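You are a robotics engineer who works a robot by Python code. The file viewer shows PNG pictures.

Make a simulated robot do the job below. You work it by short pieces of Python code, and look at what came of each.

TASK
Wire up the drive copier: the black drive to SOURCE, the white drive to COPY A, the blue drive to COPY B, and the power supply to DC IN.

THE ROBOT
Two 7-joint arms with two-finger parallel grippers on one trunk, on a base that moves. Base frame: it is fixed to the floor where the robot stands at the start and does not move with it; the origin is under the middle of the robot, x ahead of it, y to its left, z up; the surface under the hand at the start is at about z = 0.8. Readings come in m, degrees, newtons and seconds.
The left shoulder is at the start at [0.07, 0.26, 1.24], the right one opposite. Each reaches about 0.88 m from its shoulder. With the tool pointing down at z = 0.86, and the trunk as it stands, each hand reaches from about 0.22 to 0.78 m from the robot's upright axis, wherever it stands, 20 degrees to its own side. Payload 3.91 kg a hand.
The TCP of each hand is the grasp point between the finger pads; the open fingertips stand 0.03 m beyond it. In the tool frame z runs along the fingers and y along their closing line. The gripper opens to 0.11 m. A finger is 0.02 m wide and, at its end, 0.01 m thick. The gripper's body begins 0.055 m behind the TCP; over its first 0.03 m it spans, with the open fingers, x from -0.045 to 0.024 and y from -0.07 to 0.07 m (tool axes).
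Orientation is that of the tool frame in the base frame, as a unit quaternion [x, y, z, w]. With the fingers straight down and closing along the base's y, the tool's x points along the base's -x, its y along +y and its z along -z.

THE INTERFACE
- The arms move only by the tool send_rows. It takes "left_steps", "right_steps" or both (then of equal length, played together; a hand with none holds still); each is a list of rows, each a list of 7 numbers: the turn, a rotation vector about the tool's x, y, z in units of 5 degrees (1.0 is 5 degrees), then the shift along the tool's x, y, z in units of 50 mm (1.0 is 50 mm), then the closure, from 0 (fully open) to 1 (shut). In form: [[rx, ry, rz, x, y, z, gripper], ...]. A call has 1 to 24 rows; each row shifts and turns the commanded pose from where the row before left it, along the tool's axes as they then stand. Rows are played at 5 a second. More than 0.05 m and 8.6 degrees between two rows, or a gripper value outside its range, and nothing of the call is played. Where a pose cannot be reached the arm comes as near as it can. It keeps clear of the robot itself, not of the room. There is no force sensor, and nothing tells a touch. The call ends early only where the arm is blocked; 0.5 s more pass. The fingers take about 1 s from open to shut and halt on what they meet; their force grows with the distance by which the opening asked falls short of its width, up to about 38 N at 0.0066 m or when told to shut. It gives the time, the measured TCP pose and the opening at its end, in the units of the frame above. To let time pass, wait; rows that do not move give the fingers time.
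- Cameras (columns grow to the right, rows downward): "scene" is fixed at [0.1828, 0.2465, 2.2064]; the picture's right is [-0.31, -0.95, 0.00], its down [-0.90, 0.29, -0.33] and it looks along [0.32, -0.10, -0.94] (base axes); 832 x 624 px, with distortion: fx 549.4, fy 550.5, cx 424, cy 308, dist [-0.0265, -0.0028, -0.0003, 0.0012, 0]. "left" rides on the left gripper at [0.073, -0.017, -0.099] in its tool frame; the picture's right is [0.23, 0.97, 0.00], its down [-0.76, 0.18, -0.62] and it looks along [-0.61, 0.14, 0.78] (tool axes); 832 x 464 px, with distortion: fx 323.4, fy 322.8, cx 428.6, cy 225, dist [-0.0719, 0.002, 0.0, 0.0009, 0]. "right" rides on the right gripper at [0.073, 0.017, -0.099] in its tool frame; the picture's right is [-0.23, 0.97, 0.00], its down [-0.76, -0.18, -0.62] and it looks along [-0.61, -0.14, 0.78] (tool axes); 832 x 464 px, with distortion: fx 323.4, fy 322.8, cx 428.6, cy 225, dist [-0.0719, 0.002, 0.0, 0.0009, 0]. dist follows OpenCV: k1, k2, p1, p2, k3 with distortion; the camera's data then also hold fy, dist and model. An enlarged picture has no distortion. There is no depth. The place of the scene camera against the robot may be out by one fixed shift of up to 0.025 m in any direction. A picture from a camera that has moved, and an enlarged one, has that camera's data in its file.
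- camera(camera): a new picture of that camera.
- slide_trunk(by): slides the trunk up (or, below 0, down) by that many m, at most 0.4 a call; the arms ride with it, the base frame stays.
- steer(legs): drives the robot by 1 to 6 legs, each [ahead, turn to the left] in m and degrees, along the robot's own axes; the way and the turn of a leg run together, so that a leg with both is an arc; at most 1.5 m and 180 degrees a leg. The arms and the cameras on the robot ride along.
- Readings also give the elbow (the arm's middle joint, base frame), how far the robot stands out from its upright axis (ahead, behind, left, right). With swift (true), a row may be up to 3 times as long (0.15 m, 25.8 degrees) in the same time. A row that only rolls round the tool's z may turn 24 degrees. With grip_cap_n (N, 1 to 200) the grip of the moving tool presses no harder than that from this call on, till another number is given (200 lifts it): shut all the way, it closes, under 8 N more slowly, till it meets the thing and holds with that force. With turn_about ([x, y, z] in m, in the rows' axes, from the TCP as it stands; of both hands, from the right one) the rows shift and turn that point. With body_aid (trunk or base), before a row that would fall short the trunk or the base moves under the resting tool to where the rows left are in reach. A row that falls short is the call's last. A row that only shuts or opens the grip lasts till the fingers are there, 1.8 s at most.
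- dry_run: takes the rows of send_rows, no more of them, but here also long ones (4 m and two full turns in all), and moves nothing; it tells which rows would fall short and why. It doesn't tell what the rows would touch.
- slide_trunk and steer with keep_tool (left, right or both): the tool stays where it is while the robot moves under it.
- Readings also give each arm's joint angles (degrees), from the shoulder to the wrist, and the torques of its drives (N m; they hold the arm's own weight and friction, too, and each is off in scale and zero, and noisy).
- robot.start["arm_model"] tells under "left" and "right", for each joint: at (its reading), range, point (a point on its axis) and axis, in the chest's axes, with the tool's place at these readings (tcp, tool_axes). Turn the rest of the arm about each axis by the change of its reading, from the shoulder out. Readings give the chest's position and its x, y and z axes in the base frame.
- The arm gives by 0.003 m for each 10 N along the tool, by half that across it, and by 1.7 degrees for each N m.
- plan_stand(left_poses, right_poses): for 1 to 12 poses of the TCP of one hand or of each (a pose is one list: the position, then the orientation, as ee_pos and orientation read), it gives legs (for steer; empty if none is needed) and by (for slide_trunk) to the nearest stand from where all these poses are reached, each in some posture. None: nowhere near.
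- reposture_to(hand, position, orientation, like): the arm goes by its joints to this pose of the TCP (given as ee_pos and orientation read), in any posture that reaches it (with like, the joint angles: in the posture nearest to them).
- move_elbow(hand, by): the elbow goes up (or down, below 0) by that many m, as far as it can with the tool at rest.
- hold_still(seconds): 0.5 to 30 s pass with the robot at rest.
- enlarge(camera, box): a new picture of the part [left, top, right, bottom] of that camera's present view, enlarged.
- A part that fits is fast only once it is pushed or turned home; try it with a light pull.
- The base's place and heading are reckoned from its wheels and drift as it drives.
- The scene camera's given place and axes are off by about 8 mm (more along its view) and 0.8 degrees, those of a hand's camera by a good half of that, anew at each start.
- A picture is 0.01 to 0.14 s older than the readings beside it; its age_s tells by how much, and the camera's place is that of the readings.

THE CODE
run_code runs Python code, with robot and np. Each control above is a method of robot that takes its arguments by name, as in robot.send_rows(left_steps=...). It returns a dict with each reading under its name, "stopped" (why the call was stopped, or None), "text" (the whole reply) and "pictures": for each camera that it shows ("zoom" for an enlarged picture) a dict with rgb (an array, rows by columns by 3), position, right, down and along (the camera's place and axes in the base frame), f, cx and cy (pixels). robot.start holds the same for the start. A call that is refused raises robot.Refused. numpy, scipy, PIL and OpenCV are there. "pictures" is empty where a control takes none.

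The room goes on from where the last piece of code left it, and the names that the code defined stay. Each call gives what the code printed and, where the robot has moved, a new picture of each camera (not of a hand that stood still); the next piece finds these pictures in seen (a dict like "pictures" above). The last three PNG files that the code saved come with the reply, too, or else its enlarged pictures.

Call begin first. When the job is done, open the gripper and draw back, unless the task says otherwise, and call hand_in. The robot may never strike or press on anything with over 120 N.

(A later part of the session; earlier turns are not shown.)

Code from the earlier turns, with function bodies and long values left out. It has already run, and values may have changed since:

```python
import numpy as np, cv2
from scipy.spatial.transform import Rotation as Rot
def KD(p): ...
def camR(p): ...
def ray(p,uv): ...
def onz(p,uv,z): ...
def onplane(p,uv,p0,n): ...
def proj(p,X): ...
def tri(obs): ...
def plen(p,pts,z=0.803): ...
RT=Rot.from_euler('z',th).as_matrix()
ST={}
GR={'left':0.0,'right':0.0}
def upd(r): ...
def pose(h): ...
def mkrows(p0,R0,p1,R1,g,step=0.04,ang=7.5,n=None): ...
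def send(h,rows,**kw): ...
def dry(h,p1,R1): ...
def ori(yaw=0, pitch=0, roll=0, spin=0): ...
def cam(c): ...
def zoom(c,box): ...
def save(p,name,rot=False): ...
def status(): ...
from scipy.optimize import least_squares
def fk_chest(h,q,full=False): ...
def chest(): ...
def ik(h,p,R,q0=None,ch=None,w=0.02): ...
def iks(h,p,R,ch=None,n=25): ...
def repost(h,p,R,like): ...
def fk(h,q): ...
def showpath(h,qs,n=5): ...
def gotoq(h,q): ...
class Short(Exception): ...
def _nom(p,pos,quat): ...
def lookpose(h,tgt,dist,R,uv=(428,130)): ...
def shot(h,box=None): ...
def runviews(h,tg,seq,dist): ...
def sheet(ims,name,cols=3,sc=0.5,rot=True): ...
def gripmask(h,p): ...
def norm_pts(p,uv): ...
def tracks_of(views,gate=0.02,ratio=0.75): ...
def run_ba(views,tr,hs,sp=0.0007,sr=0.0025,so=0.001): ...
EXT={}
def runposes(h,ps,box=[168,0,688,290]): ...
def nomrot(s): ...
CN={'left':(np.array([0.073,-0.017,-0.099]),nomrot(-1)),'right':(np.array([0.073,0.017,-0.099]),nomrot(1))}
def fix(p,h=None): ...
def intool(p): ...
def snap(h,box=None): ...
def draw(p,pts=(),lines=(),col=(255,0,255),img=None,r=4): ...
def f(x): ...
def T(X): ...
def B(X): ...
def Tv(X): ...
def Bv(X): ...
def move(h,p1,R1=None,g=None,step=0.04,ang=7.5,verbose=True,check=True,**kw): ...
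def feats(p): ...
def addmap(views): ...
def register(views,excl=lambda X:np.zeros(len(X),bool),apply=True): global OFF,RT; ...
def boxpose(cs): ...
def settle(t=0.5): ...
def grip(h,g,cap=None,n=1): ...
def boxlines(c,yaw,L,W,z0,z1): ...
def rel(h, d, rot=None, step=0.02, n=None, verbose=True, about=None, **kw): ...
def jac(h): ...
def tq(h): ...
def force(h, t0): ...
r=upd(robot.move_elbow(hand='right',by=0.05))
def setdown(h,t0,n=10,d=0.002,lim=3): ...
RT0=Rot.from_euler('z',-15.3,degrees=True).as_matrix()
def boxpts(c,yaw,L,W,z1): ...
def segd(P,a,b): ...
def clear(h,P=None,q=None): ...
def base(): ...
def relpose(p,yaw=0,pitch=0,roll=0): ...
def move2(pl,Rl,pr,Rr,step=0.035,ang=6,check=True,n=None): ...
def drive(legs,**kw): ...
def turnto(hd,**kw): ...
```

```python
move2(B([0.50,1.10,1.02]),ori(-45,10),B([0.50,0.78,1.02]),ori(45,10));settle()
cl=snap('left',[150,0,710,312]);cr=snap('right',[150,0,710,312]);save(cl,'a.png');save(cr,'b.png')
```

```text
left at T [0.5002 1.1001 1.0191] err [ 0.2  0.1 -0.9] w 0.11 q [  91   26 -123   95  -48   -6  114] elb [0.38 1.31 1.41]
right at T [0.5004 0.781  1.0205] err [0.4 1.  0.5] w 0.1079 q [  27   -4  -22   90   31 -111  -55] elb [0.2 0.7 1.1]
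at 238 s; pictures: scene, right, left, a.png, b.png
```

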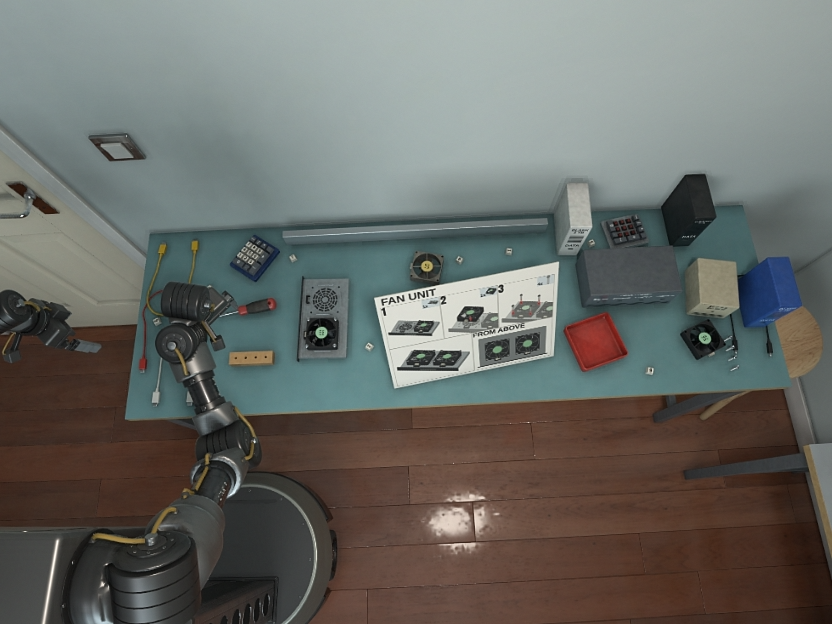

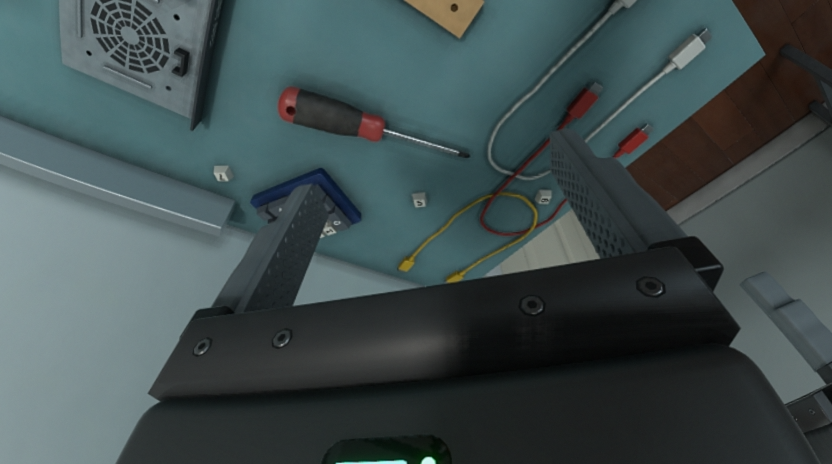

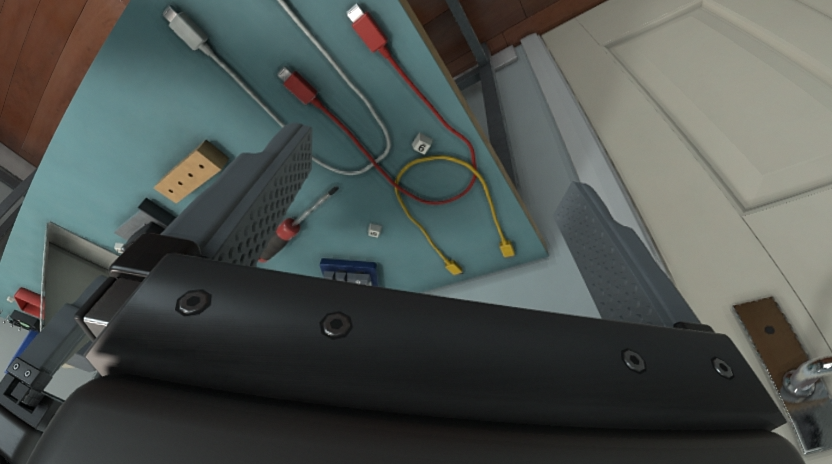

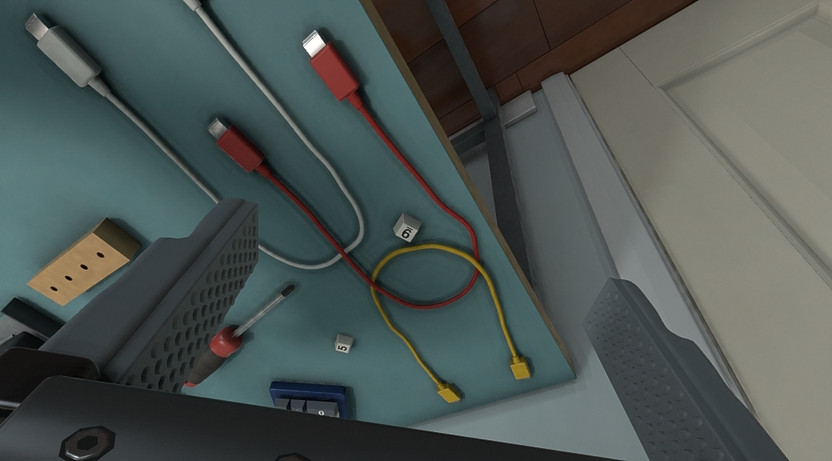

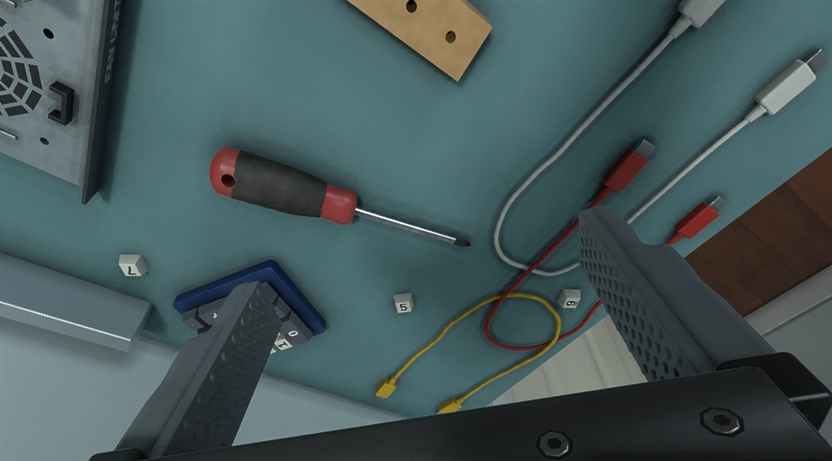

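```python
x1=snap('left',[350,130,500,214]);save(x1,'a.png')
x2=snap('left',[255,0,445,106]);save(x2,'b.png')
x3=snap('right',[560,10,730,170]);save(x3,'c.png')
```

```text
at 238 s; pictures: a.png, b.png, c.png
```

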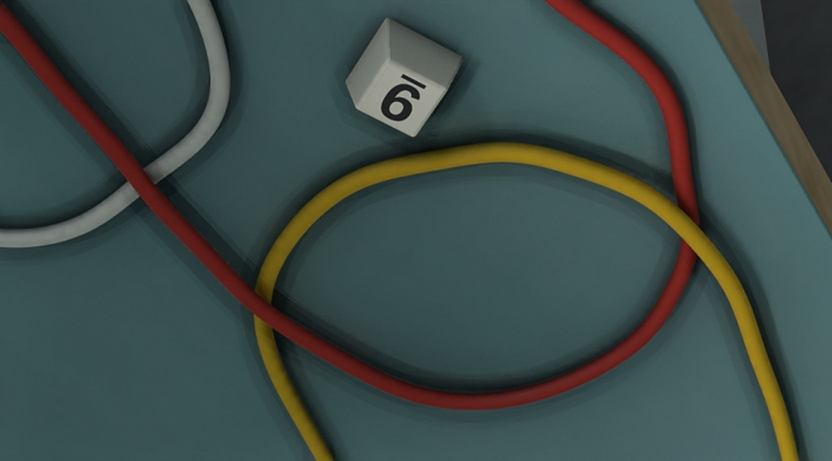

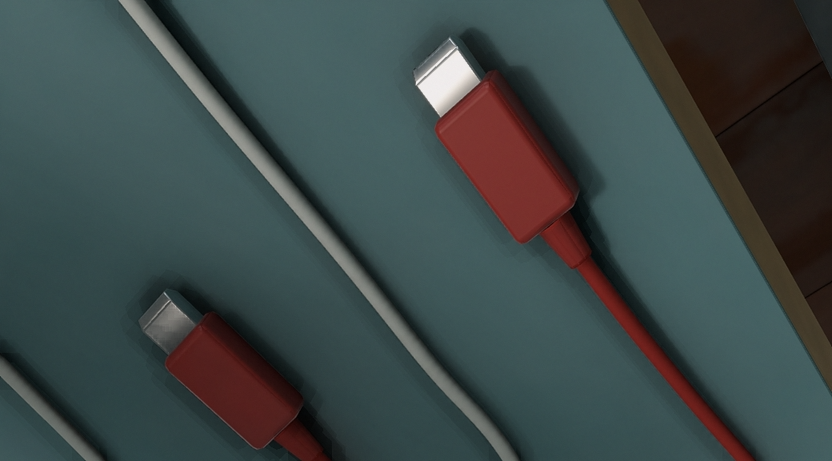

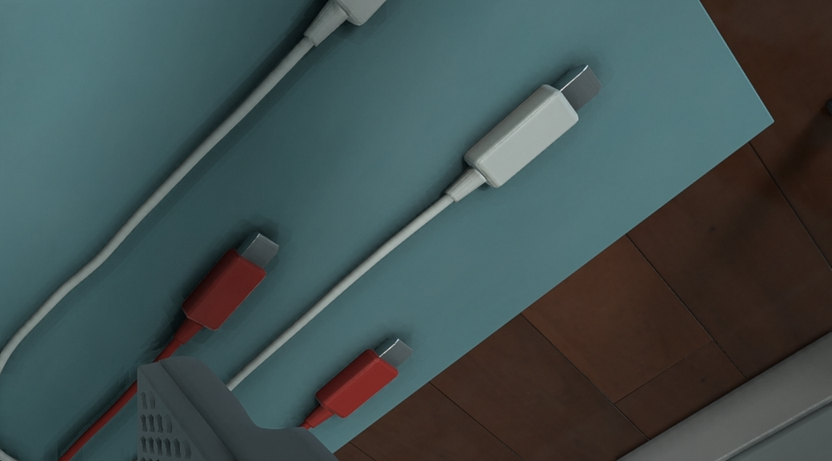

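```python
srf=fix(seen['right'],'right');slf=fix(seen['left'],'left')
print('leg',T(onz(srf,(786,50),0)),'table corner FL',T(onz(srf,(765,52),0.801)),'BL',T(onz(cl,(577,378),0.801)))
pts={'RL body front topL':[(x2,(490,75)),(x3,(397,375))],'RL body back':[(x2,(524,240)),(x3,(320,397))],'RL tip':[(x2,(434,59)),(x3,(405,343))],'RR tip':[(x2,(153,306)),(x3,(268,240))],
'key6':[(cl,(406,232)),(cr,(571,300))],'key5':[(cl,(343,346)),(cr,(404,307))],'YR':[(cl,(449,393)),(cr,(386,387))],'sdtip':[(cl,(294,286)),(cr,(470,243))],'x ry R':[(cl,(374,286)),(cr,(505,295))],'x ry L':[(cl,(477,262)),(cr,(556,336))],'x rw':[(cl,(343,252)),(cr,(530,270))]}
for k,o in pts.items():
    X,e=tri(o);print(k,T(X),np.round(np.array(e)*1000,1))
print('YL',T(onz(cl,(520,367),0.81)))
for nm,uv in dict(a=(434,127),b=(490,75),c=(570,203),d=(524,241),t1=(414,78),t2=(451,39),t3=(439,116),boot=(583,262)).items(): print(nm,T(onz(x2,uv,0.81 if len(nm)==1 else 0.808)))
```

```text
leg [ 0.0189  2.0371 -0.    ] table corner FL [0.3299 1.0737 0.801 ] BL [0.8551 1.0722 0.801 ]
RL body front topL [0.457  1.0503 0.8102] [2.2 2.2]
RL body back [0.4835 1.0348 0.8065] [0.7 0.7]
RL tip [0.4479 1.0415 0.807 ] [0.9 0.9]
RR tip [0.4495 0.9517 0.8074] [1.5 1.5]
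key6 [0.5864 1.0168 0.8098] [0.6 0.6]
key5 [0.6719 0.8806 0.811 ] [1.7 1.7]
YR [0.8056 0.933  0.8062] [0.2 0.2]
sdtip [0.584  0.8935 0.8068] [0.3 0.3]
x ry R [0.6179 0.9594 0.8077] [2.2 2.2]
x ry L [0.6408 1.0508 0.8044] [3.7 3.7]
x rw [0.5786 0.9579 0.807 ] [1.7 1.7]
YL [0.7935 1.0277 0.81  ]
a [0.4556 1.0343 0.81  ]
b [0.4548 1.0503 0.81  ]
c [0.4817 1.0494 0.81  ]
d [0.4823 1.036  0.81  ]
t1 [0.4471 1.0361 0.808 ]
t2 [0.4462 1.0471 0.808 ]
t3 [0.4548 1.0358 0.808 ]
boot [0.493  1.0437 0.808 ]
at 238 s; pictures: none, as the robot has not moved
```

```python
Sx=seen['scene']
zl_=zoom('scene',[110,380,370,620]);save(zl_,'a.png')
T0=lambda X: np.array(X)@RT0
print('leg foot',T0(onz(Sx,(243,437),0)),'table FL',T0(onz(Sx,(125,419),0.8)))
print('slf leg',T(onz(slf,(487,55),0)),T(onz(slf,(515,185),0.0)))
print(base())
for bu,bv,cz in((0.03,0.80,1.25),(0.08,0.78,1.25),(0.08,0.78,1.32),(0.12,0.75,1.32)):
    ch=(B([bu,bv,cz]),RT)
    print(bu,bv,cz,[(np.round(q).astype(int).tolist(),round(m),T(pts[3]).round(2)) for q,e,m,pts in iks('left',B([0.783,1.028,0.83]),ori(0,22),ch,6)[:1]])
```

```text
leg foot [0.3864 0.9895 0.    ] table FL [0.3448 1.0418 0.8   ]
slf leg [ 0.8374  1.0421 -0.    ] [ 1.4075  0.9092 -0.    ]
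(np.float64(-0.05114004245927948), np.float64(0.9279845589542167), np.float64(-2.230681296139494))
0.03 0.8 1.25 [([56, 7, -24, 36, -39, -59, 51], 30, array([0.43, 1.1 , 1.06]))]
0.08 0.78 1.25 [([44, 10, -13, 58, -50, -71, 57], 33, array([0.43, 1.1 , 1.  ]))]
0.08 0.78 1.32 [([48, 14, -35, 45, -43, -51, 64], 37, array([0.44, 1.12, 1.09]))]
0.12 0.75 1.32 [([37, 17, -21, 60, -47, -61, 61], 37, array([0.43, 1.11, 1.05]))]
at 238 s; pictures: a.png
```

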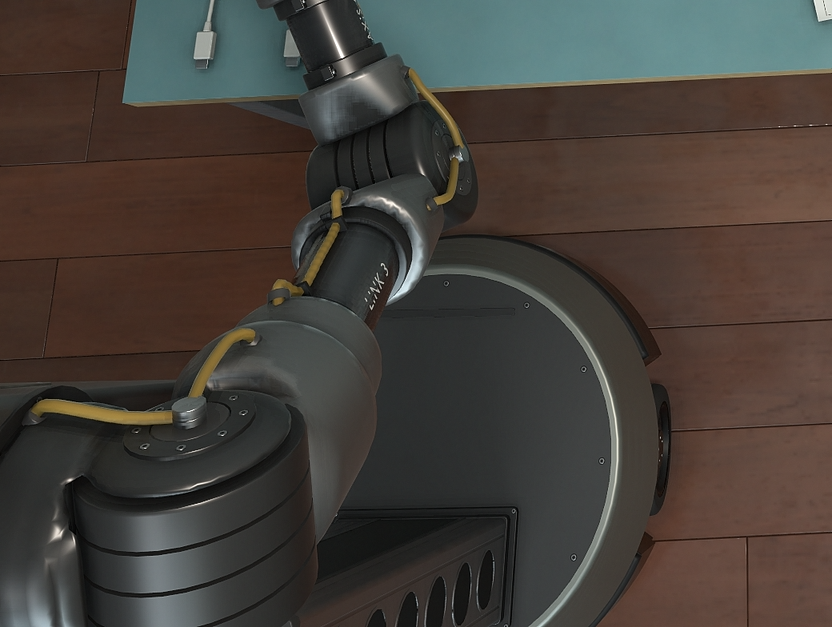

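```python
turnto(40);drive([[-0.125,0]]);turnto(0);print(clear('right'))
u,v,hd=base();drive([[0.05-u,0]]);status();print(clear('right'))
```

```text
base [-0.055  0.929 41.069] None
base [-0.145  0.844 41.469] None
base [-0.146  0.843 -0.131] None
{'upper': 395, 'fore': 348, 'wrist': 298, 'body': 255, 'cam': 300}
base [ 0.051  0.844 -0.631] None
left [0.5963 1.0357 1.0211] 0.11 [90.8, 26.0, -122.5, 94.5, -48.4, -5.8, 114.3] elbow [0.4696 1.2453 1.4066]
right [0.6069 0.7141 1.0196] 0.1079 [27.0, -4.1, -21.1, 90.0, 31.1, -110.5, -55.1] elbow [0.311  0.6199 1.0962]
[0.2603, 0.8001, -15.0] [0.257, 0.8017, 1.4206] [-0.93, 0.01] [0.619, 0.284, 0.483, 0.323]
{'upper': 254, 'fore': 253, 'wrist': 262, 'body': 245, 'cam': 221}
at 247 s; pictures: scene, right, left
```

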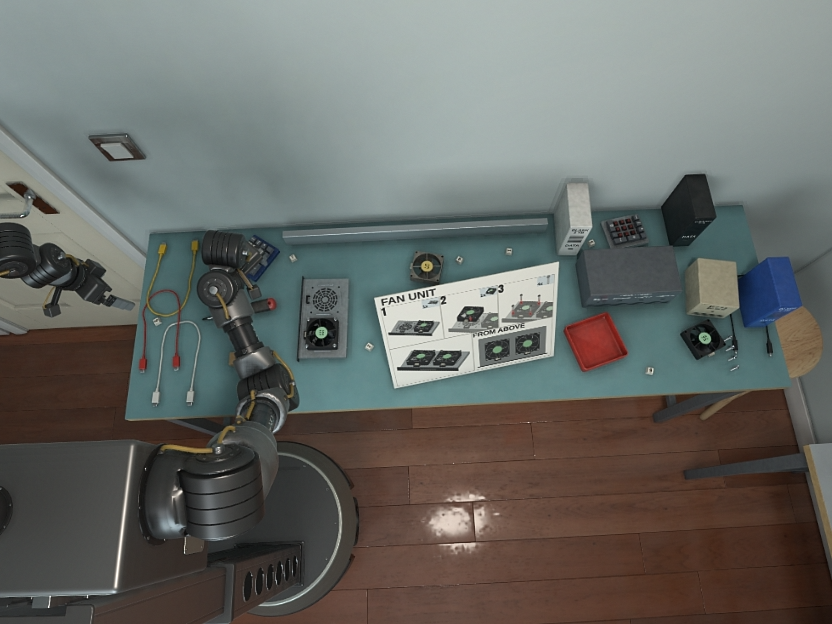

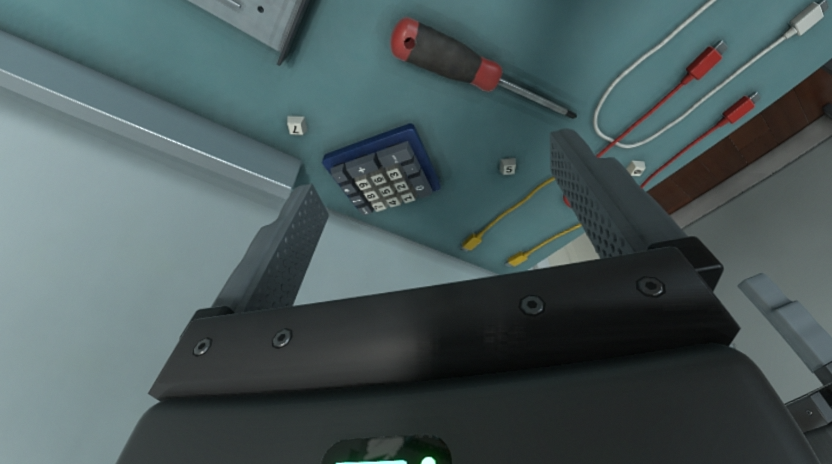

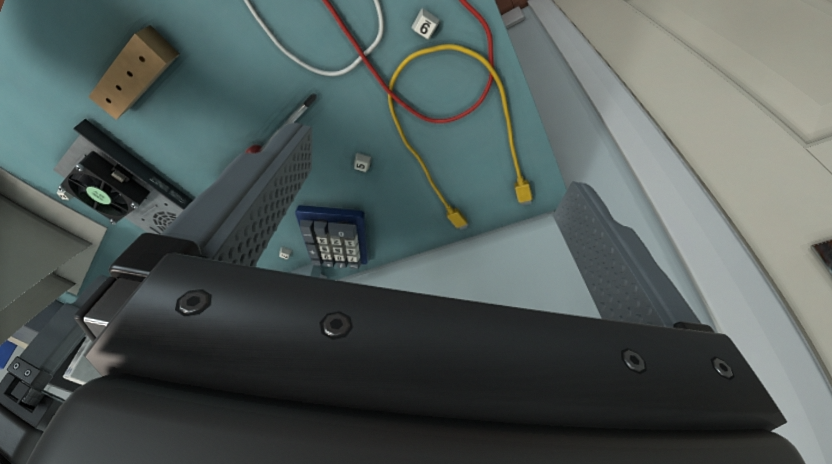

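```python
KEYREF=fix(seen['left'],'left')
print('YL',T(onz(KEYREF,(524,191),0.81)),'YR',T(onz(KEYREF,(457,219),0.81)),'corner',T(onz(KEYREF,(561,208),0.801)),'key6',T(onz(KEYREF,(425,26),0.811)))
upd(robot.slide_trunk(by=-0.10))
YL=T(onz(KEYREF,(524,191),0.81))
grip('left',0.55)
move('left',B([0.68,1.03,0.91]),ori(-20,22))
move('left',B([YL[0]-0.035,YL[1],0.885]),ori(-5,15));settle();status()
a=snap('left');c_=proj(a,B(YL));print(c_)
y1=snap('left',[c_[0]-80,c_[1]-45,c_[0]+80,c_[1]+45]);save(y1,'a.png')
```

```text
YL [0.7969 1.0285 0.81  ] YR [0.8034 0.9355 0.81  ] corner [0.8564 1.0595 0.801 ] key6 [0.5854 1.0189 0.811 ]
left width 0.049 None
left at T [0.6797 1.03   0.9104] err mm [-0.3  0.   0.4] deg [0.4 0.2 0.1] w 0.049 q [  86   24 -118   82  -43  -14  128]
left at T [0.7616 1.0288 0.8854] err mm [-0.4  0.4  0.4] deg [-0.1 -0.2 -0.2] w 0.049 q [  80    6 -121   40  -49    8  129]
left [0.7618 1.0263 0.8856] 0.049 [80.3, 5.8, -121.1, 39.6, -48.6, 8.0, 128.9] elbow [0.4909 1.1145 1.237 ]
right [0.6075 0.7148 0.9198] 0.1079 [27.0, -4.1, -21.1, 90.2, 30.8, -110.6, -54.9] elbow [0.3116 0.6178 0.9924]
[0.2602, 0.8001, -15.0] [0.2562, 0.8011, 1.318] [-0.83, 0.11] [0.742, 0.284, 0.355, 0.323]
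[444.5014 149.2991]
at 254 s; pictures: scene, right, left, a.png
```

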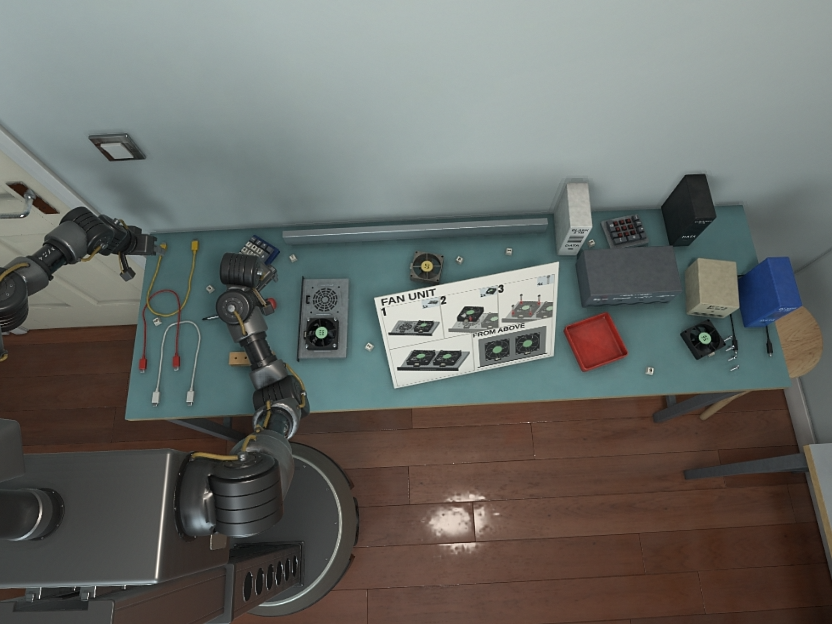

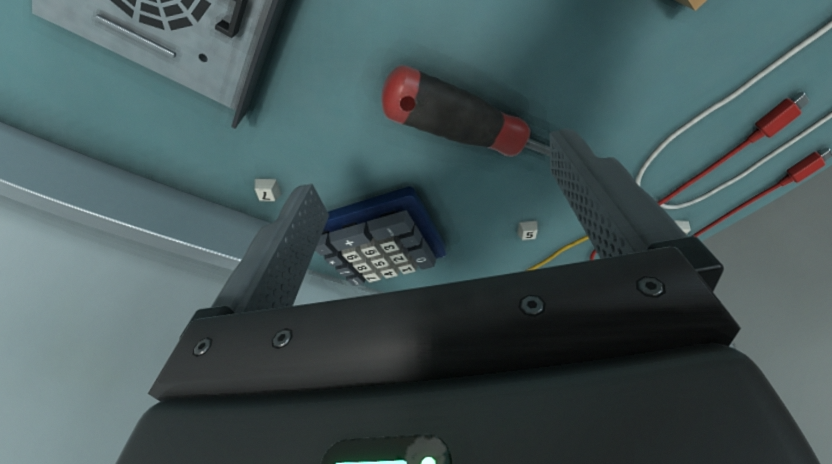

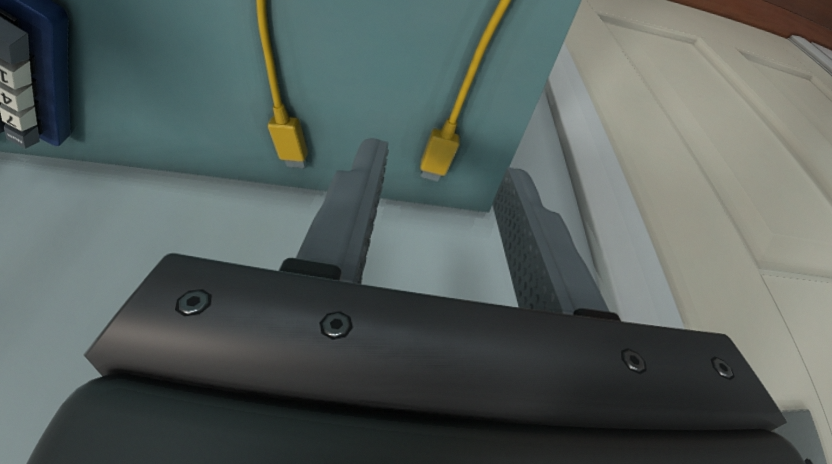

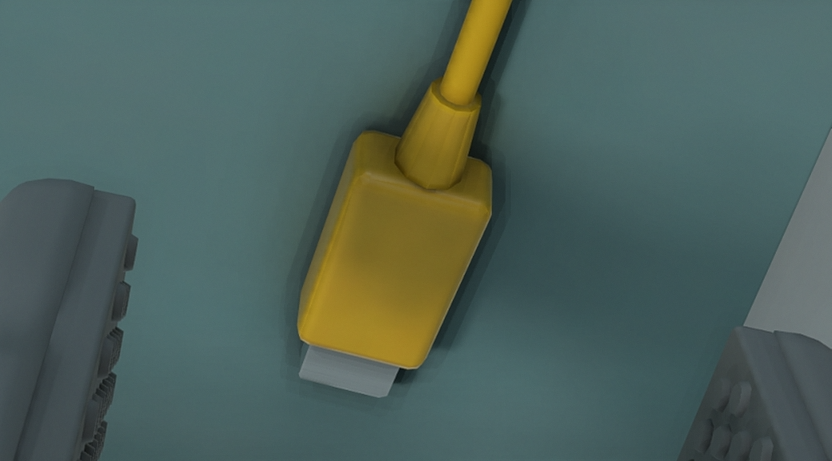

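```python
grip('right',0.0)
move('right',B([0.72,0.85,0.885]),ori(65,22));settle();status()
a=snap('right');c_=proj(a,B([0.803,0.9355,0.806]));print(c_,proj(a,B(YL)))
y2=snap('right',[c_[0]-70,c_[1]-39,c_[0]+70,c_[1]+39]);save(y2,'a.png')
c_=proj(a,B(YL));y3=snap('right',[c_[0]-70,c_[1]-39,c_[0]+70,c_[1]+39]);save(y3,'b.png')
```

```text
right width 0.1079 None
Traceback (most recent call last):
  File "code57", line 3, in <module>
    move('right',B([0.72,0.85,0.885]),ori(65,22));settle();status()
    ~~~~^^^^^^^^^^^^^^^^^^^^^^^^^^^^^^^^^^^^^^^^^
Short: right hand would fall short: row 1, 2 (row 1: the arm would meet the robot's body; short by 0.028 m and 3.0 degrees; another posture of the arm reaches the last pose; with body_aid the robot looks for a place from which the rows are in reach)
at 255 s; pictures: scene
```

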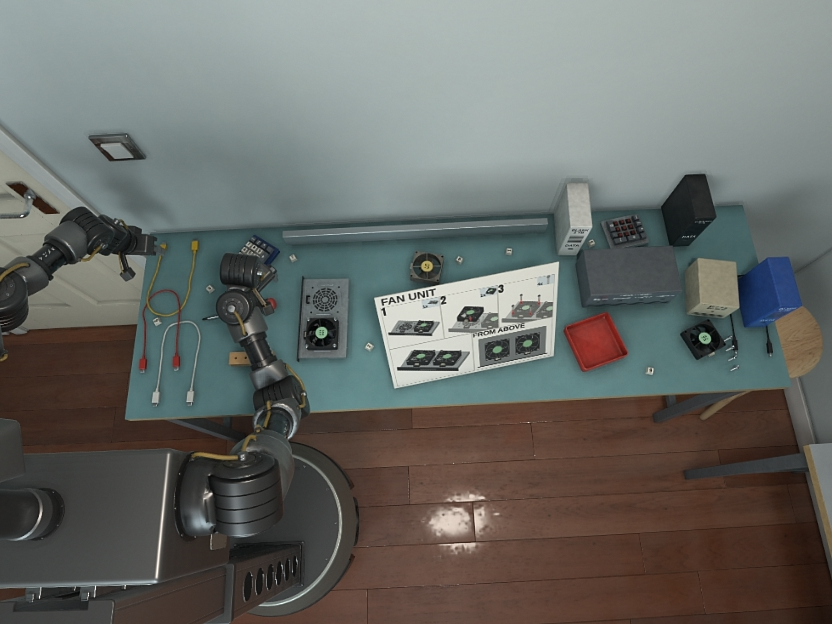

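```python
for P,o in(([0.72,0.80,0.90],(55,22)),([0.70,0.80,0.90],(45,30)),([0.70,0.84,0.89],(40,30))):
    print(dry('right',B(P),ori(*o))[:160]); print([(np.round(q).astype(int).tolist(),round(m),T(pts[3]).round(2)) for q,e,m,pts in iks('right',B(P),ori(*o),None,6)[:2]])
```

```text
right hand would fall short: row 1, 2 (row 1: the arm would meet the robot's body; short by 0.006 m and 1.0 degrees; another posture of the arm reaches the last
[([73, 4, -91, 44, -55, -4, 72], 27, array([0.48, 0.59, 1.21])), ([55, -2, -25, 39, -62, -54, 28], 21, array([0.44, 0.61, 1.12]))]
right hand would fall short: row 1, 2 (row 1: the arm would meet the robot's body; short by 0.016 m and 3.0 degrees; another posture of the arm reaches the last
[([65, 13, -80, 65, -50, -22, 80], 34, array([0.46, 0.53, 1.16])), ([46, 5, -34, 61, -61, -50, 47], 23, array([0.41, 0.57, 1.08]))]
right hand would fall short: row 1, 2 (row 1: the arm would meet the robot's body; short by 0.025 m and 3.0 degrees; another posture of the arm reaches the last
[([61, 7, -74, 59, -50, -30, 79], 30, array([0.45, 0.57, 1.14]))]
at 255 s; pictures: scene
```

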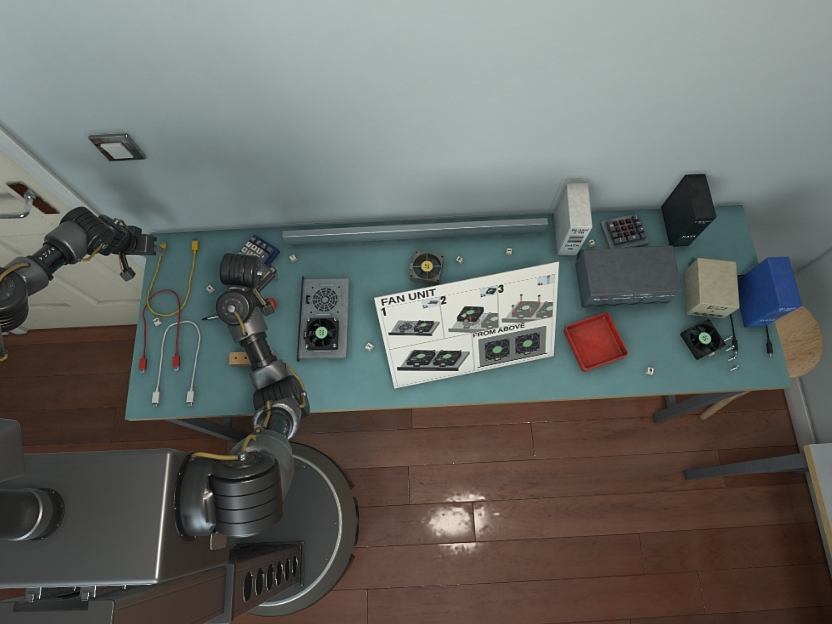

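```python
move('right',B([0.64,0.70,0.91]),ori(15,35))
r=upd(robot.move_elbow(hand='right',by=0.10));print(r['stopped'],ST['right_joint angles'],T(ST['right_elbow']),clear('right'))
move('right',B([0.72,0.84,0.885]),ori(55,22));settle();status();print(clear('right'))
a=snap('right');c_=proj(a,B([0.803,0.9355,0.806]));print(c_,proj(a,B(YL)))
y2=snap('right',[c_[0]-70,c_[1]-39,c_[0]+70,c_[1]+39]);save(y2,'a.png')
c_=proj(a,B(YL));y3=snap('right',[c_[0]-70,c_[1]-39,c_[0]+70,c_[1]+39]);save(y3,'b.png')
```

```text
Traceback (most recent call last):
  File "code59", line 2, in <module>
    move('right',B([0.64,0.70,0.91]),ori(15,35))
    ~~~~^^^^^^^^^^^^^^^^^^^^^^^^^^^^^^^^^^^^^^^^
Short: right hand would fall short: row 3 (row 3: the arm would meet the robot's body; short by 0.012 m and 12.0 degrees; another posture of the arm reaches the last pose; with body_aid the robot looks for a place from which the rows are in reach)
at 255 s; pictures: scene
```

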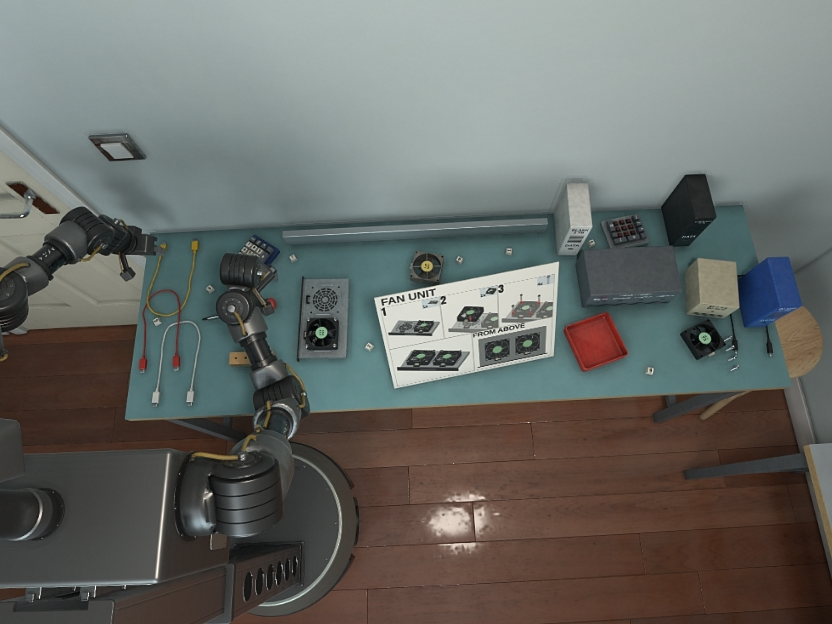

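```python
def dry(h,p1,R1):
    p0,R0_=pose(h);p1=np.array(p1,float)
    rows=mkrows(p0,R0_,p1,R1,GR[h],0.04,7.5)
    if len(rows)>24: rows=mkrows(p0,R0_,p1,R1,GR[h],n=24)
    return robot.dry_run(**{h+'_steps':rows})['text']
p,R_=pose('right')
for nm,P,Rr in(('fwd',p+Bv([0.05,0,0]),R_),('right',p+Bv([0,-0.08,0]),R_),('up',p+[0,0,0.04],R_),('yaw15',p,ori(15,10)),('yaw0',p,ori(0,10)),('yaw70',p,ori(70,10)),('pitch30',p,ori(45,30)),('tgt',B([0.64,0.70,0.91]),ori(15,35)),('tgt0',B([0.64,0.70,0.91]),ori(0,35)),('tgt2',B([0.72,0.84,0.885]),ori(55,22))):
    print(nm,dry('right',P,Rr)[:130], np.round(ik('right',P,Rr,w=0.0)[0]))
```

```text
fwd every row is in reach [  33.   -8.  -13.   79.   22. -105.  -53.]
right every row is in reach [  26.    1.  -15.   93.   34. -113.  -66.]
up right hand would fall short: row 2 (row 2: the arm would meet the robot's body; short by 0.016 m and 0.0 degrees; another posture  [  27.  -10.   -7.   95.   -0. -115.  -37.]
yaw15 right hand would fall short: row 2, 3, 4, 5 (row 2: the arm would meet the robot's body; short by 0.0 m and 6.0 degrees; another p [  28.   -0.  -30.   91.   35. -110.  -20.]
yaw0 right hand would fall short: row 2, 3, 4, 5, 6, 7 (row 2: the arm would meet the robot's body; short by 0.0 m and 7.0 degrees; ano [  29.    1.  -34.   91.   37. -110.   -3.]
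yaw70 every row is in reach [  27.   -8.  -12.   89.   19. -112.  -73.]
pitch30 right hand would fall short: row 3 (row 3: the arm would meet the robot's body; short by 0.0 m and 3.0 degrees; another posture of [ 21. -12. -10.  97.  61. -99. -92.]
tgt right hand would fall short: row 5, 6 (row 5: the arm would meet the robot's body; short by 0.005 m and 5.0 degrees; another postu [ 16. -12.  -9.  98.  31. -79. -38.]
tgt0 every row is in reach [ 21.   1. -32.  96.  44. -80. -13.]
tgt2 right hand would fall short: row 2, 3, 4, 5 (row 2: the arm would meet the robot's body; short by 0.004 m and 0.0 degrees; another [ 42. -21.   1.  50.   3. -77. -48.]
at 255 s; pictures: scene
```

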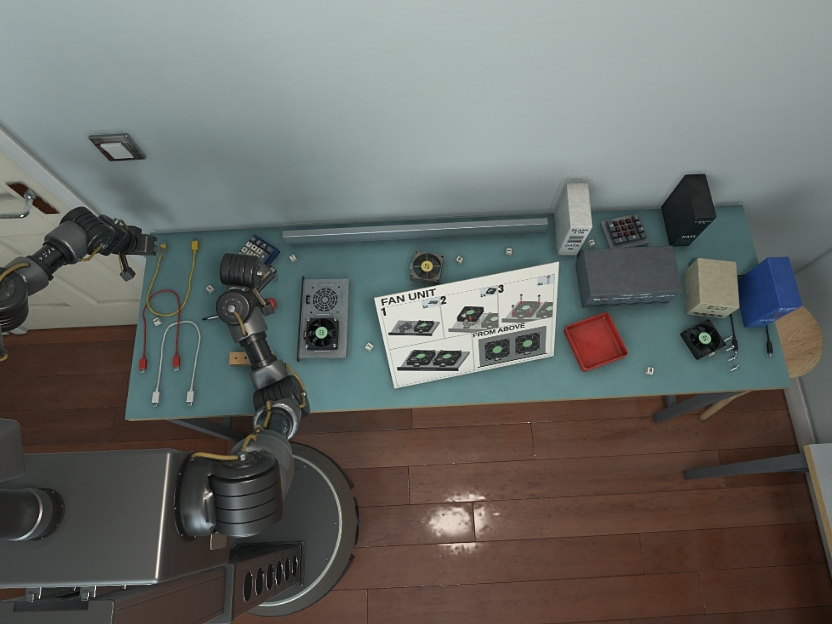

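```python
move('right',B([0.64,0.70,0.91]),ori(0,35))
r=upd(robot.move_elbow(hand='right',by=0.12));print(r['stopped'],ST['right_joint angles'],T(ST['right_elbow']),clear('right'))
move('right',B([0.72,0.84,0.885]),ori(55,22));settle();status();print(clear('right'))
a=snap('right');c_=proj(a,B([0.803,0.9355,0.806]));print(c_,proj(a,B(YL)))
y2=snap('right',[c_[0]-70,c_[1]-39,c_[0]+70,c_[1]+39]);save(y2,'a.png')
c_=proj(a,B(YL));y3=snap('right',[c_[0]-70,c_[1]-39,c_[0]+70,c_[1]+39]);save(y3,'b.png')
```

```text
right at T [0.6408 0.699  0.9083] err mm [ 0.8 -1.  -1.7] deg [0.1 0.3 0.3] w 0.1079 q [ 20  -3 -29  94  52 -78 -25]
None [34.7, 16.1, -37.7, 92.9, -60.8, -75.1, 98.3] [0.3423 0.4956 1.0293] {'upper': 130, 'fore': 137, 'wrist': 176, 'body': 222, 'cam': 288}
right at T [0.7207 0.841  0.886 ] err mm [0.7 1.  1. ] deg [ 0.2  0.1 -0.2] w 0.1079 q [ 63  -6 -52  27 -58 -30  40]
left [0.7618 1.0262 0.8856] 0.049 [80.2, 5.7, -121.2, 39.3, -48.4, 8.1, 128.8] elbow [0.4905 1.1112 1.2405]
right [0.7208 0.8413 0.8861] 0.1079 [63.2, -5.7, -52.5, 26.7, -58.0, -30.3, 40.2] elbow [0.4586 0.6424 1.1675]
[0.2602, 0.8001, -15.0] [0.2569, 0.8013, 1.3202] [-0.83, 0.11] [0.742, 0.284, 0.354, 0.323]
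{'upper': 214, 'fore': 228, 'wrist': 297, 'body': 385, 'cam': 342}
[436.8455 209.599 ] [508.0496 238.5572]
at 263 s; pictures: scene, right, a.png, b.png
```

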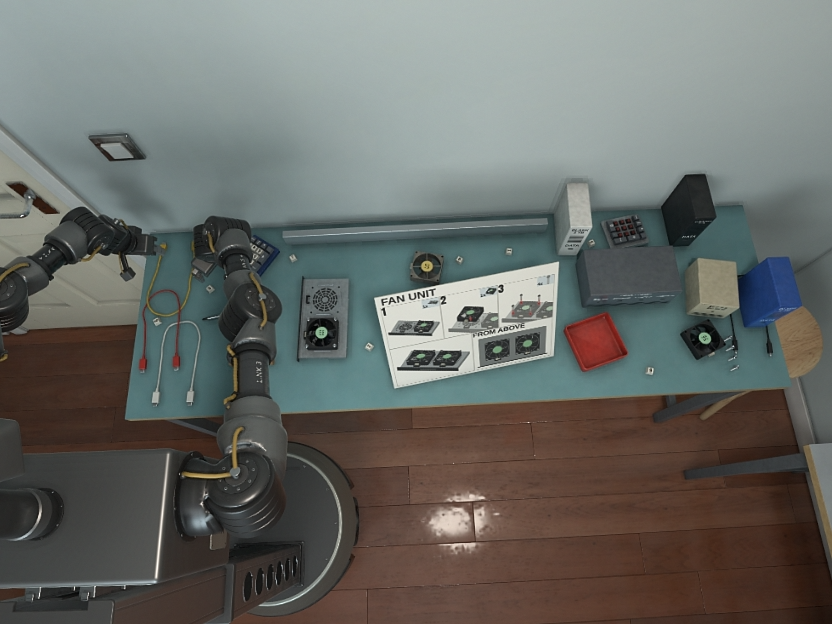

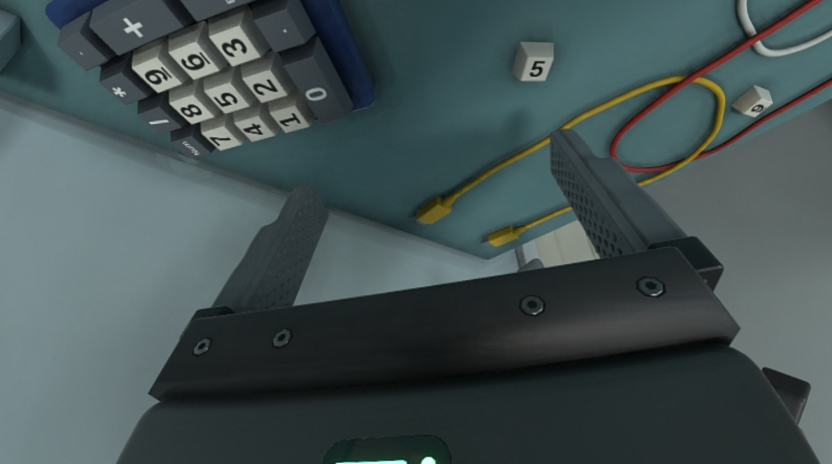

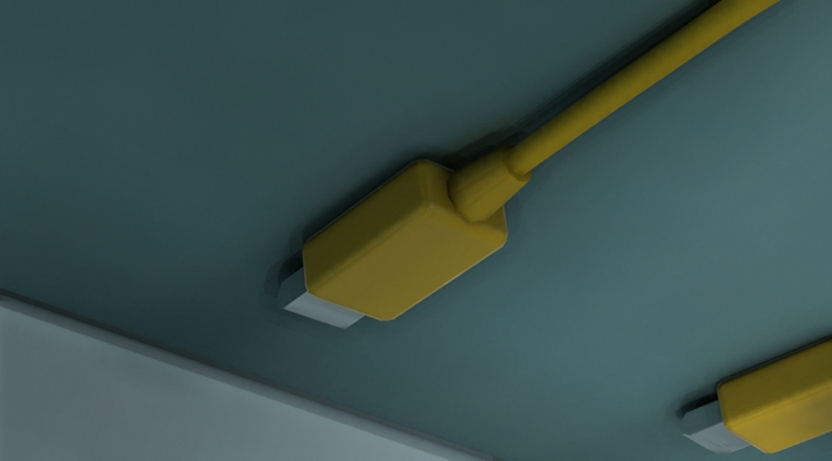

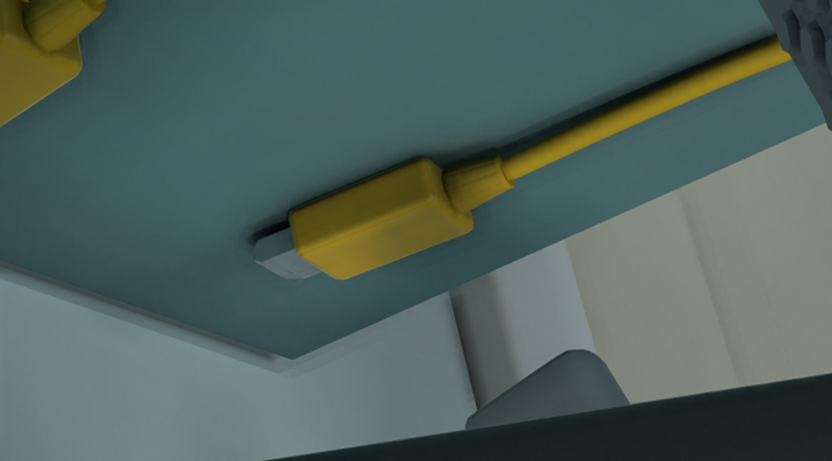

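```python
lib11=r'''
from scipy import ndimage as ndi
from scipy.spatial import ConvexHull
_g=np.array([[a,b,c] for a in(-1,-.5,0,.5,1) for b in(-1,-.5,0,.5,1) for c in(-1,-.5,0,.5,1) if max(abs(a),abs(b),abs(c))==1],float);_g/=np.linalg.norm(_g,axis=1,keepdims=True)
def rbox(L,W,H,r):
    # plug frame: origin at the middle of the body's front face, x toward the tip
    return np.array([-L/2,0,0])+_g*r+np.sign(_g+1e-9)*(np.array([L,W,H])/2-r)
def cmask(p,col):
    a=cv2.GaussianBlur(p['rgb'].astype(np.float32),(0,0),0.8);R,G,Bl=a[...,0],a[...,1],a[...,2];s=R+G+Bl+1e-3
    if col=='yellow': m=(R-Bl)/s>0.16
    elif col=='red': m=(R-G)/s>0.15
    elif col=='white': m=((G-R)/s<0.045)&(s>150)
    elif col=='black': m=((G-R)/s<0.05)&(s<170)
    return ndi.binary_fill_holes(ndi.binary_opening(m,iterations=1))
def sdt(m): return ndi.distance_transform_edt(~m)-ndi.distance_transform_edt(m)+np.where(m,0.5,-0.5)
def outline(p,X,n=160):
    u=proj(p,X);h=u[ConvexHull(u).vertices];c=u.mean(0)
    h=np.vstack([h,h[:1]]);an=np.linspace(0,2*np.pi,n,endpoint=False);d=np.c_[np.cos(an),np.sin(an)]
    e=np.diff(h,axis=0);nr=np.c_[e[:,1],-e[:,0]];k=((h[:-1]-c)*nr).sum(1);den=d@nr.T
    t=np.where(den>1e-12,k/np.maximum(den,1e-12),1e9).min(1);return c+d*t[:,None]
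def silres(p,D,X):
    o=outline(p,X);return ndi.map_coordinates(D,[o[:,1],o[:,0]],order=1,mode='nearest')
def yawR(y): return RT@Rot.from_euler('z',y,degrees=True).as_matrix()
def drawplug(p,P,R,img=None,dims=None,col=(255,0,255)):
    L,W,H,r,tl,tw,th=dims or PD;im=np.ascontiguousarray(p['rgb']).copy() if img is None else img
    o=outline(p,P+rbox(L,W,H,r)@R.T);cv2.polylines(im,[np.round(o*16).astype(np.int32)],True,col,1,cv2.LINE_AA,4)
    q=lambda x:[P+R@[x,a*tw/2,b*th/2] for a,b in((-1,-1),(-1,1),(1,1),(1,-1),(-1,-1))]
    return draw(p,lines=[q(tl)]+[[a,b] for a,b in zip(q(0),q(tl))],img=im,col=(0,255,255))
'''
open('lib11.py','w').write(lib11); exec(lib11)
ZT=0.801
vs=[(y1,YL,0),(y3,YL,0),(y2,np.array([0.803,0.9355,0.806]),-10)];Ds=[sdt(cmask(p,'yellow')) for p,_,_ in vs]
def f(x):
    L,W,H,r=x[:4];o=[]
    for i,(p,c_,y0) in enumerate(vs):
        u,v,yw=x[4+3*i:7+3*i];o.append(silres(p,Ds[i],B([u,v,ZT+H/2])+rbox(L,W,H,r)@yawR(yw*1000).T))
    return np.concatenate(o)
x0=[0.028,0.016,0.01,0.001]
for p,c_,y0 in vs:
    m=ndi.binary_opening(cmask(p,'yellow'),iterations=25);lab,n=ndi.label(m);cc=np.array(ndi.center_of_mass(m,lab,range(1,n+1)))[:,::-1];cc=cc[np.argmin(np.linalg.norm(cc-[416,230],axis=1))]
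    c_=T(onz(p,cc,0.806));x0+=[c_[0]+0.014,c_[1],y0/1000]
s=least_squares(f,x0,loss='cauchy',f_scale=4,x_scale=0.001,diff_step=None);s=least_squares(f,s.x,loss='cauchy',f_scale=1.5,x_scale=0.001);print(s.x*1000,np.median(np.abs(s.fun)))
PD=tuple(s.x[:4])+(0.009,0.011,0.0045)
sheet([drawplug(p,B([*s.x[4+3*i:6+3*i],ZT+PD[2]/2]),yawR(s.x[6+3*i]*1000))[50:420,200:600] for i,(p,_,_) in enumerate(vs)],'a.png',sc=1,rot=False)
```

```text
[  28.3419   17.1418    9.6754    2.3172  818.0085 1024.0758   -8.6992  815.3775 1025.2338   -8.4094  820.292   935.7885    2.8073] 0.3841609331184607
at 263 s; pictures: a.png
```

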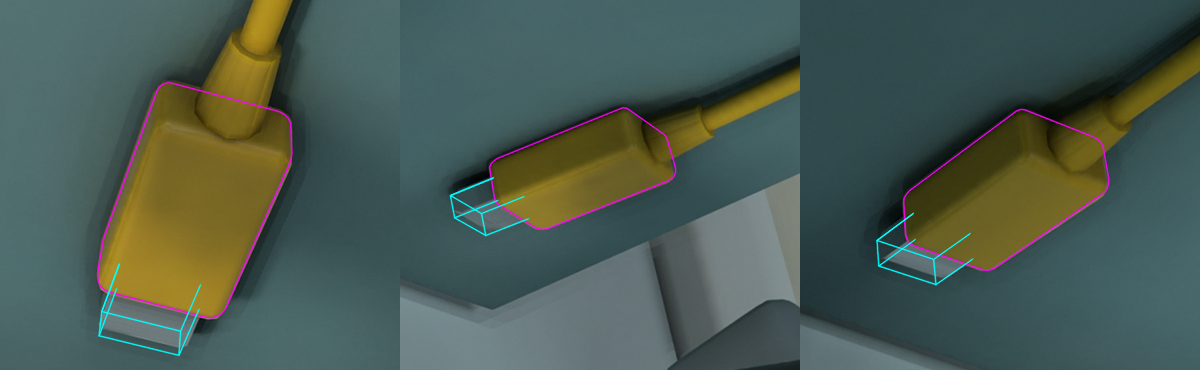

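```python
lib12=r'''
PD=(0.0283,0.0171,0.0097,0.0023,0.009,0.011,0.0045)
PITCH=22
def zoomat(h,X,w=70):
    b=dict(robot.start['pictures'][h]);P,R=pose(h);c_,Rc=CN[h];e=EXT[h]
    b['position']=P+R@(c_+Rc@e[3:]);b['right'],b['down'],b['along']=(R@Rc@Rot.from_rotvec(e[:3]).as_matrix()).T
    c=proj(b,X);hh=w*0.555;x=np.clip(c[0],w,832-w);y=np.clip(c[1],hh,464-hh)
    return snap(h,[x-w,y-hh,x+w,y+hh])
def fitflat(p,col,Pg,yaw,dims=None,zt=None):
    # plug lying flat; Pg guess of body front middle in table axes
    L,W,H,r=(dims or PD)[:4];m=cmask(p,col);D=sdt(m);X=rbox(L,W,H,r);z=(zt or ZT)+H/2
    o=outline(p,B([Pg[0],Pg[1],z])+X@yawR(yaw).T);sz=np.ptp(o,axis=0).min()
    E=ndi.distance_transform_edt(m);lab,n=ndi.label(E>0.22*sz)
    if n:
        cc=np.array(ndi.center_of_mass(lab>0,lab,range(1,n+1)))[:,::-1];cc=cc[np.argmin(np.linalg.norm(cc-o.mean(0),axis=1))]
        Pg=T(onz(p,cc,z))+L/2*np.array([np.cos(np.radians(yaw)),np.sin(np.radians(yaw)),0])
    f=lambda x:silres(p,D,B([x[0],x[1],z])+X@yawR(x[2]*1000).T)
    best=None
    for dy in(0,-15,15):
        s=least_squares(f,[Pg[0],Pg[1],(yaw+dy)/1000],loss='cauchy',f_scale=5,x_scale=0.001);s=least_squares(f,s.x,loss='cauchy',f_scale=1.5,x_scale=0.001)
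        if best is None or s.cost<best.cost:best=s
    s=best;P=np.array([s.x[0],s.x[1],z]);print('plug',P,'yaw',round(s.x[2]*1000,1),'res',np.median(np.abs(s.fun)).round(2))
    return P,s.x[2]*1000
def grasppose(P,yaw,back=0.016,pitch=None,zG=0.027):
    R=ori(yaw,PITCH if pitch is None else pitch);G=B(P)-yawR(yaw)[:,0]*back;return G-R[:,2]*zG,R
def goto(h,P,R=None,tol=0.0012,**kw):
    move(h,P,R,verbose=False,**kw);settle()
    for i in range(2):
        p,Rm=pose(h);e=P-p;er=np.zeros(3) if R is None else Rot.from_matrix(R@Rm.T).as_rotvec(degrees=True)
        if np.linalg.norm(e)<tol*1.3 and np.linalg.norm(er)<0.5:break
        rel(h,Tv(e)*0.75,rot=Tv(er)*0.75,n=1,verbose=False);settle()
    p,Rm=pose(h);print(h,'at T',T(p),'err mm',np.round(Tv(p-P)*1000,1),'w',ST[h+'_width'],'q',np.round(ST[h+'_joint angles']).astype(int))
def touchdown(h,n=6,d=0.001,lim=2.5):
    t0=tq(h)
    for i in range(n):
        rel(h,[0,0,-d],n=1,verbose=False);settle();F=force(h,t0);print('  z',T(pose(h)[0])[2].round(4),F.round(1))
        if F[2]<-lim:return F
'''
open('lib12.py','w').write(lib12); exec(lib12)
P,yw=fitflat(y1,'yellow',[0.818,1.024],-8);P=(P+[0.8154,1.0252,P[2]])/2
Pg,Rg=grasppose(P,yw)
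grip('left',0.70)
goto('left',Pg+[0,0,0.022],Rg,step=0.02)
y4=zoomat('left',B(P)-Bv([0.014,0,0]),80);P2,yw2=fitflat(y4,'yellow',P,yw);save(drawplug(y4,B(P2),yawR(yw2)),'a.png')
```

```text
plug [0.818  1.0241 0.8059] yaw -8.8 res 0.49
left width 0.0328 None
left at T [0.7906 1.0287 0.8536] err mm [-0.3  0.1  0.7] w 0.0328 q [  74    2 -124   25  -38   11  122]
plug [0.8146 1.0248 0.8059] yaw -8.5 res 0.96
at 266 s; pictures: scene, left, a.png
```

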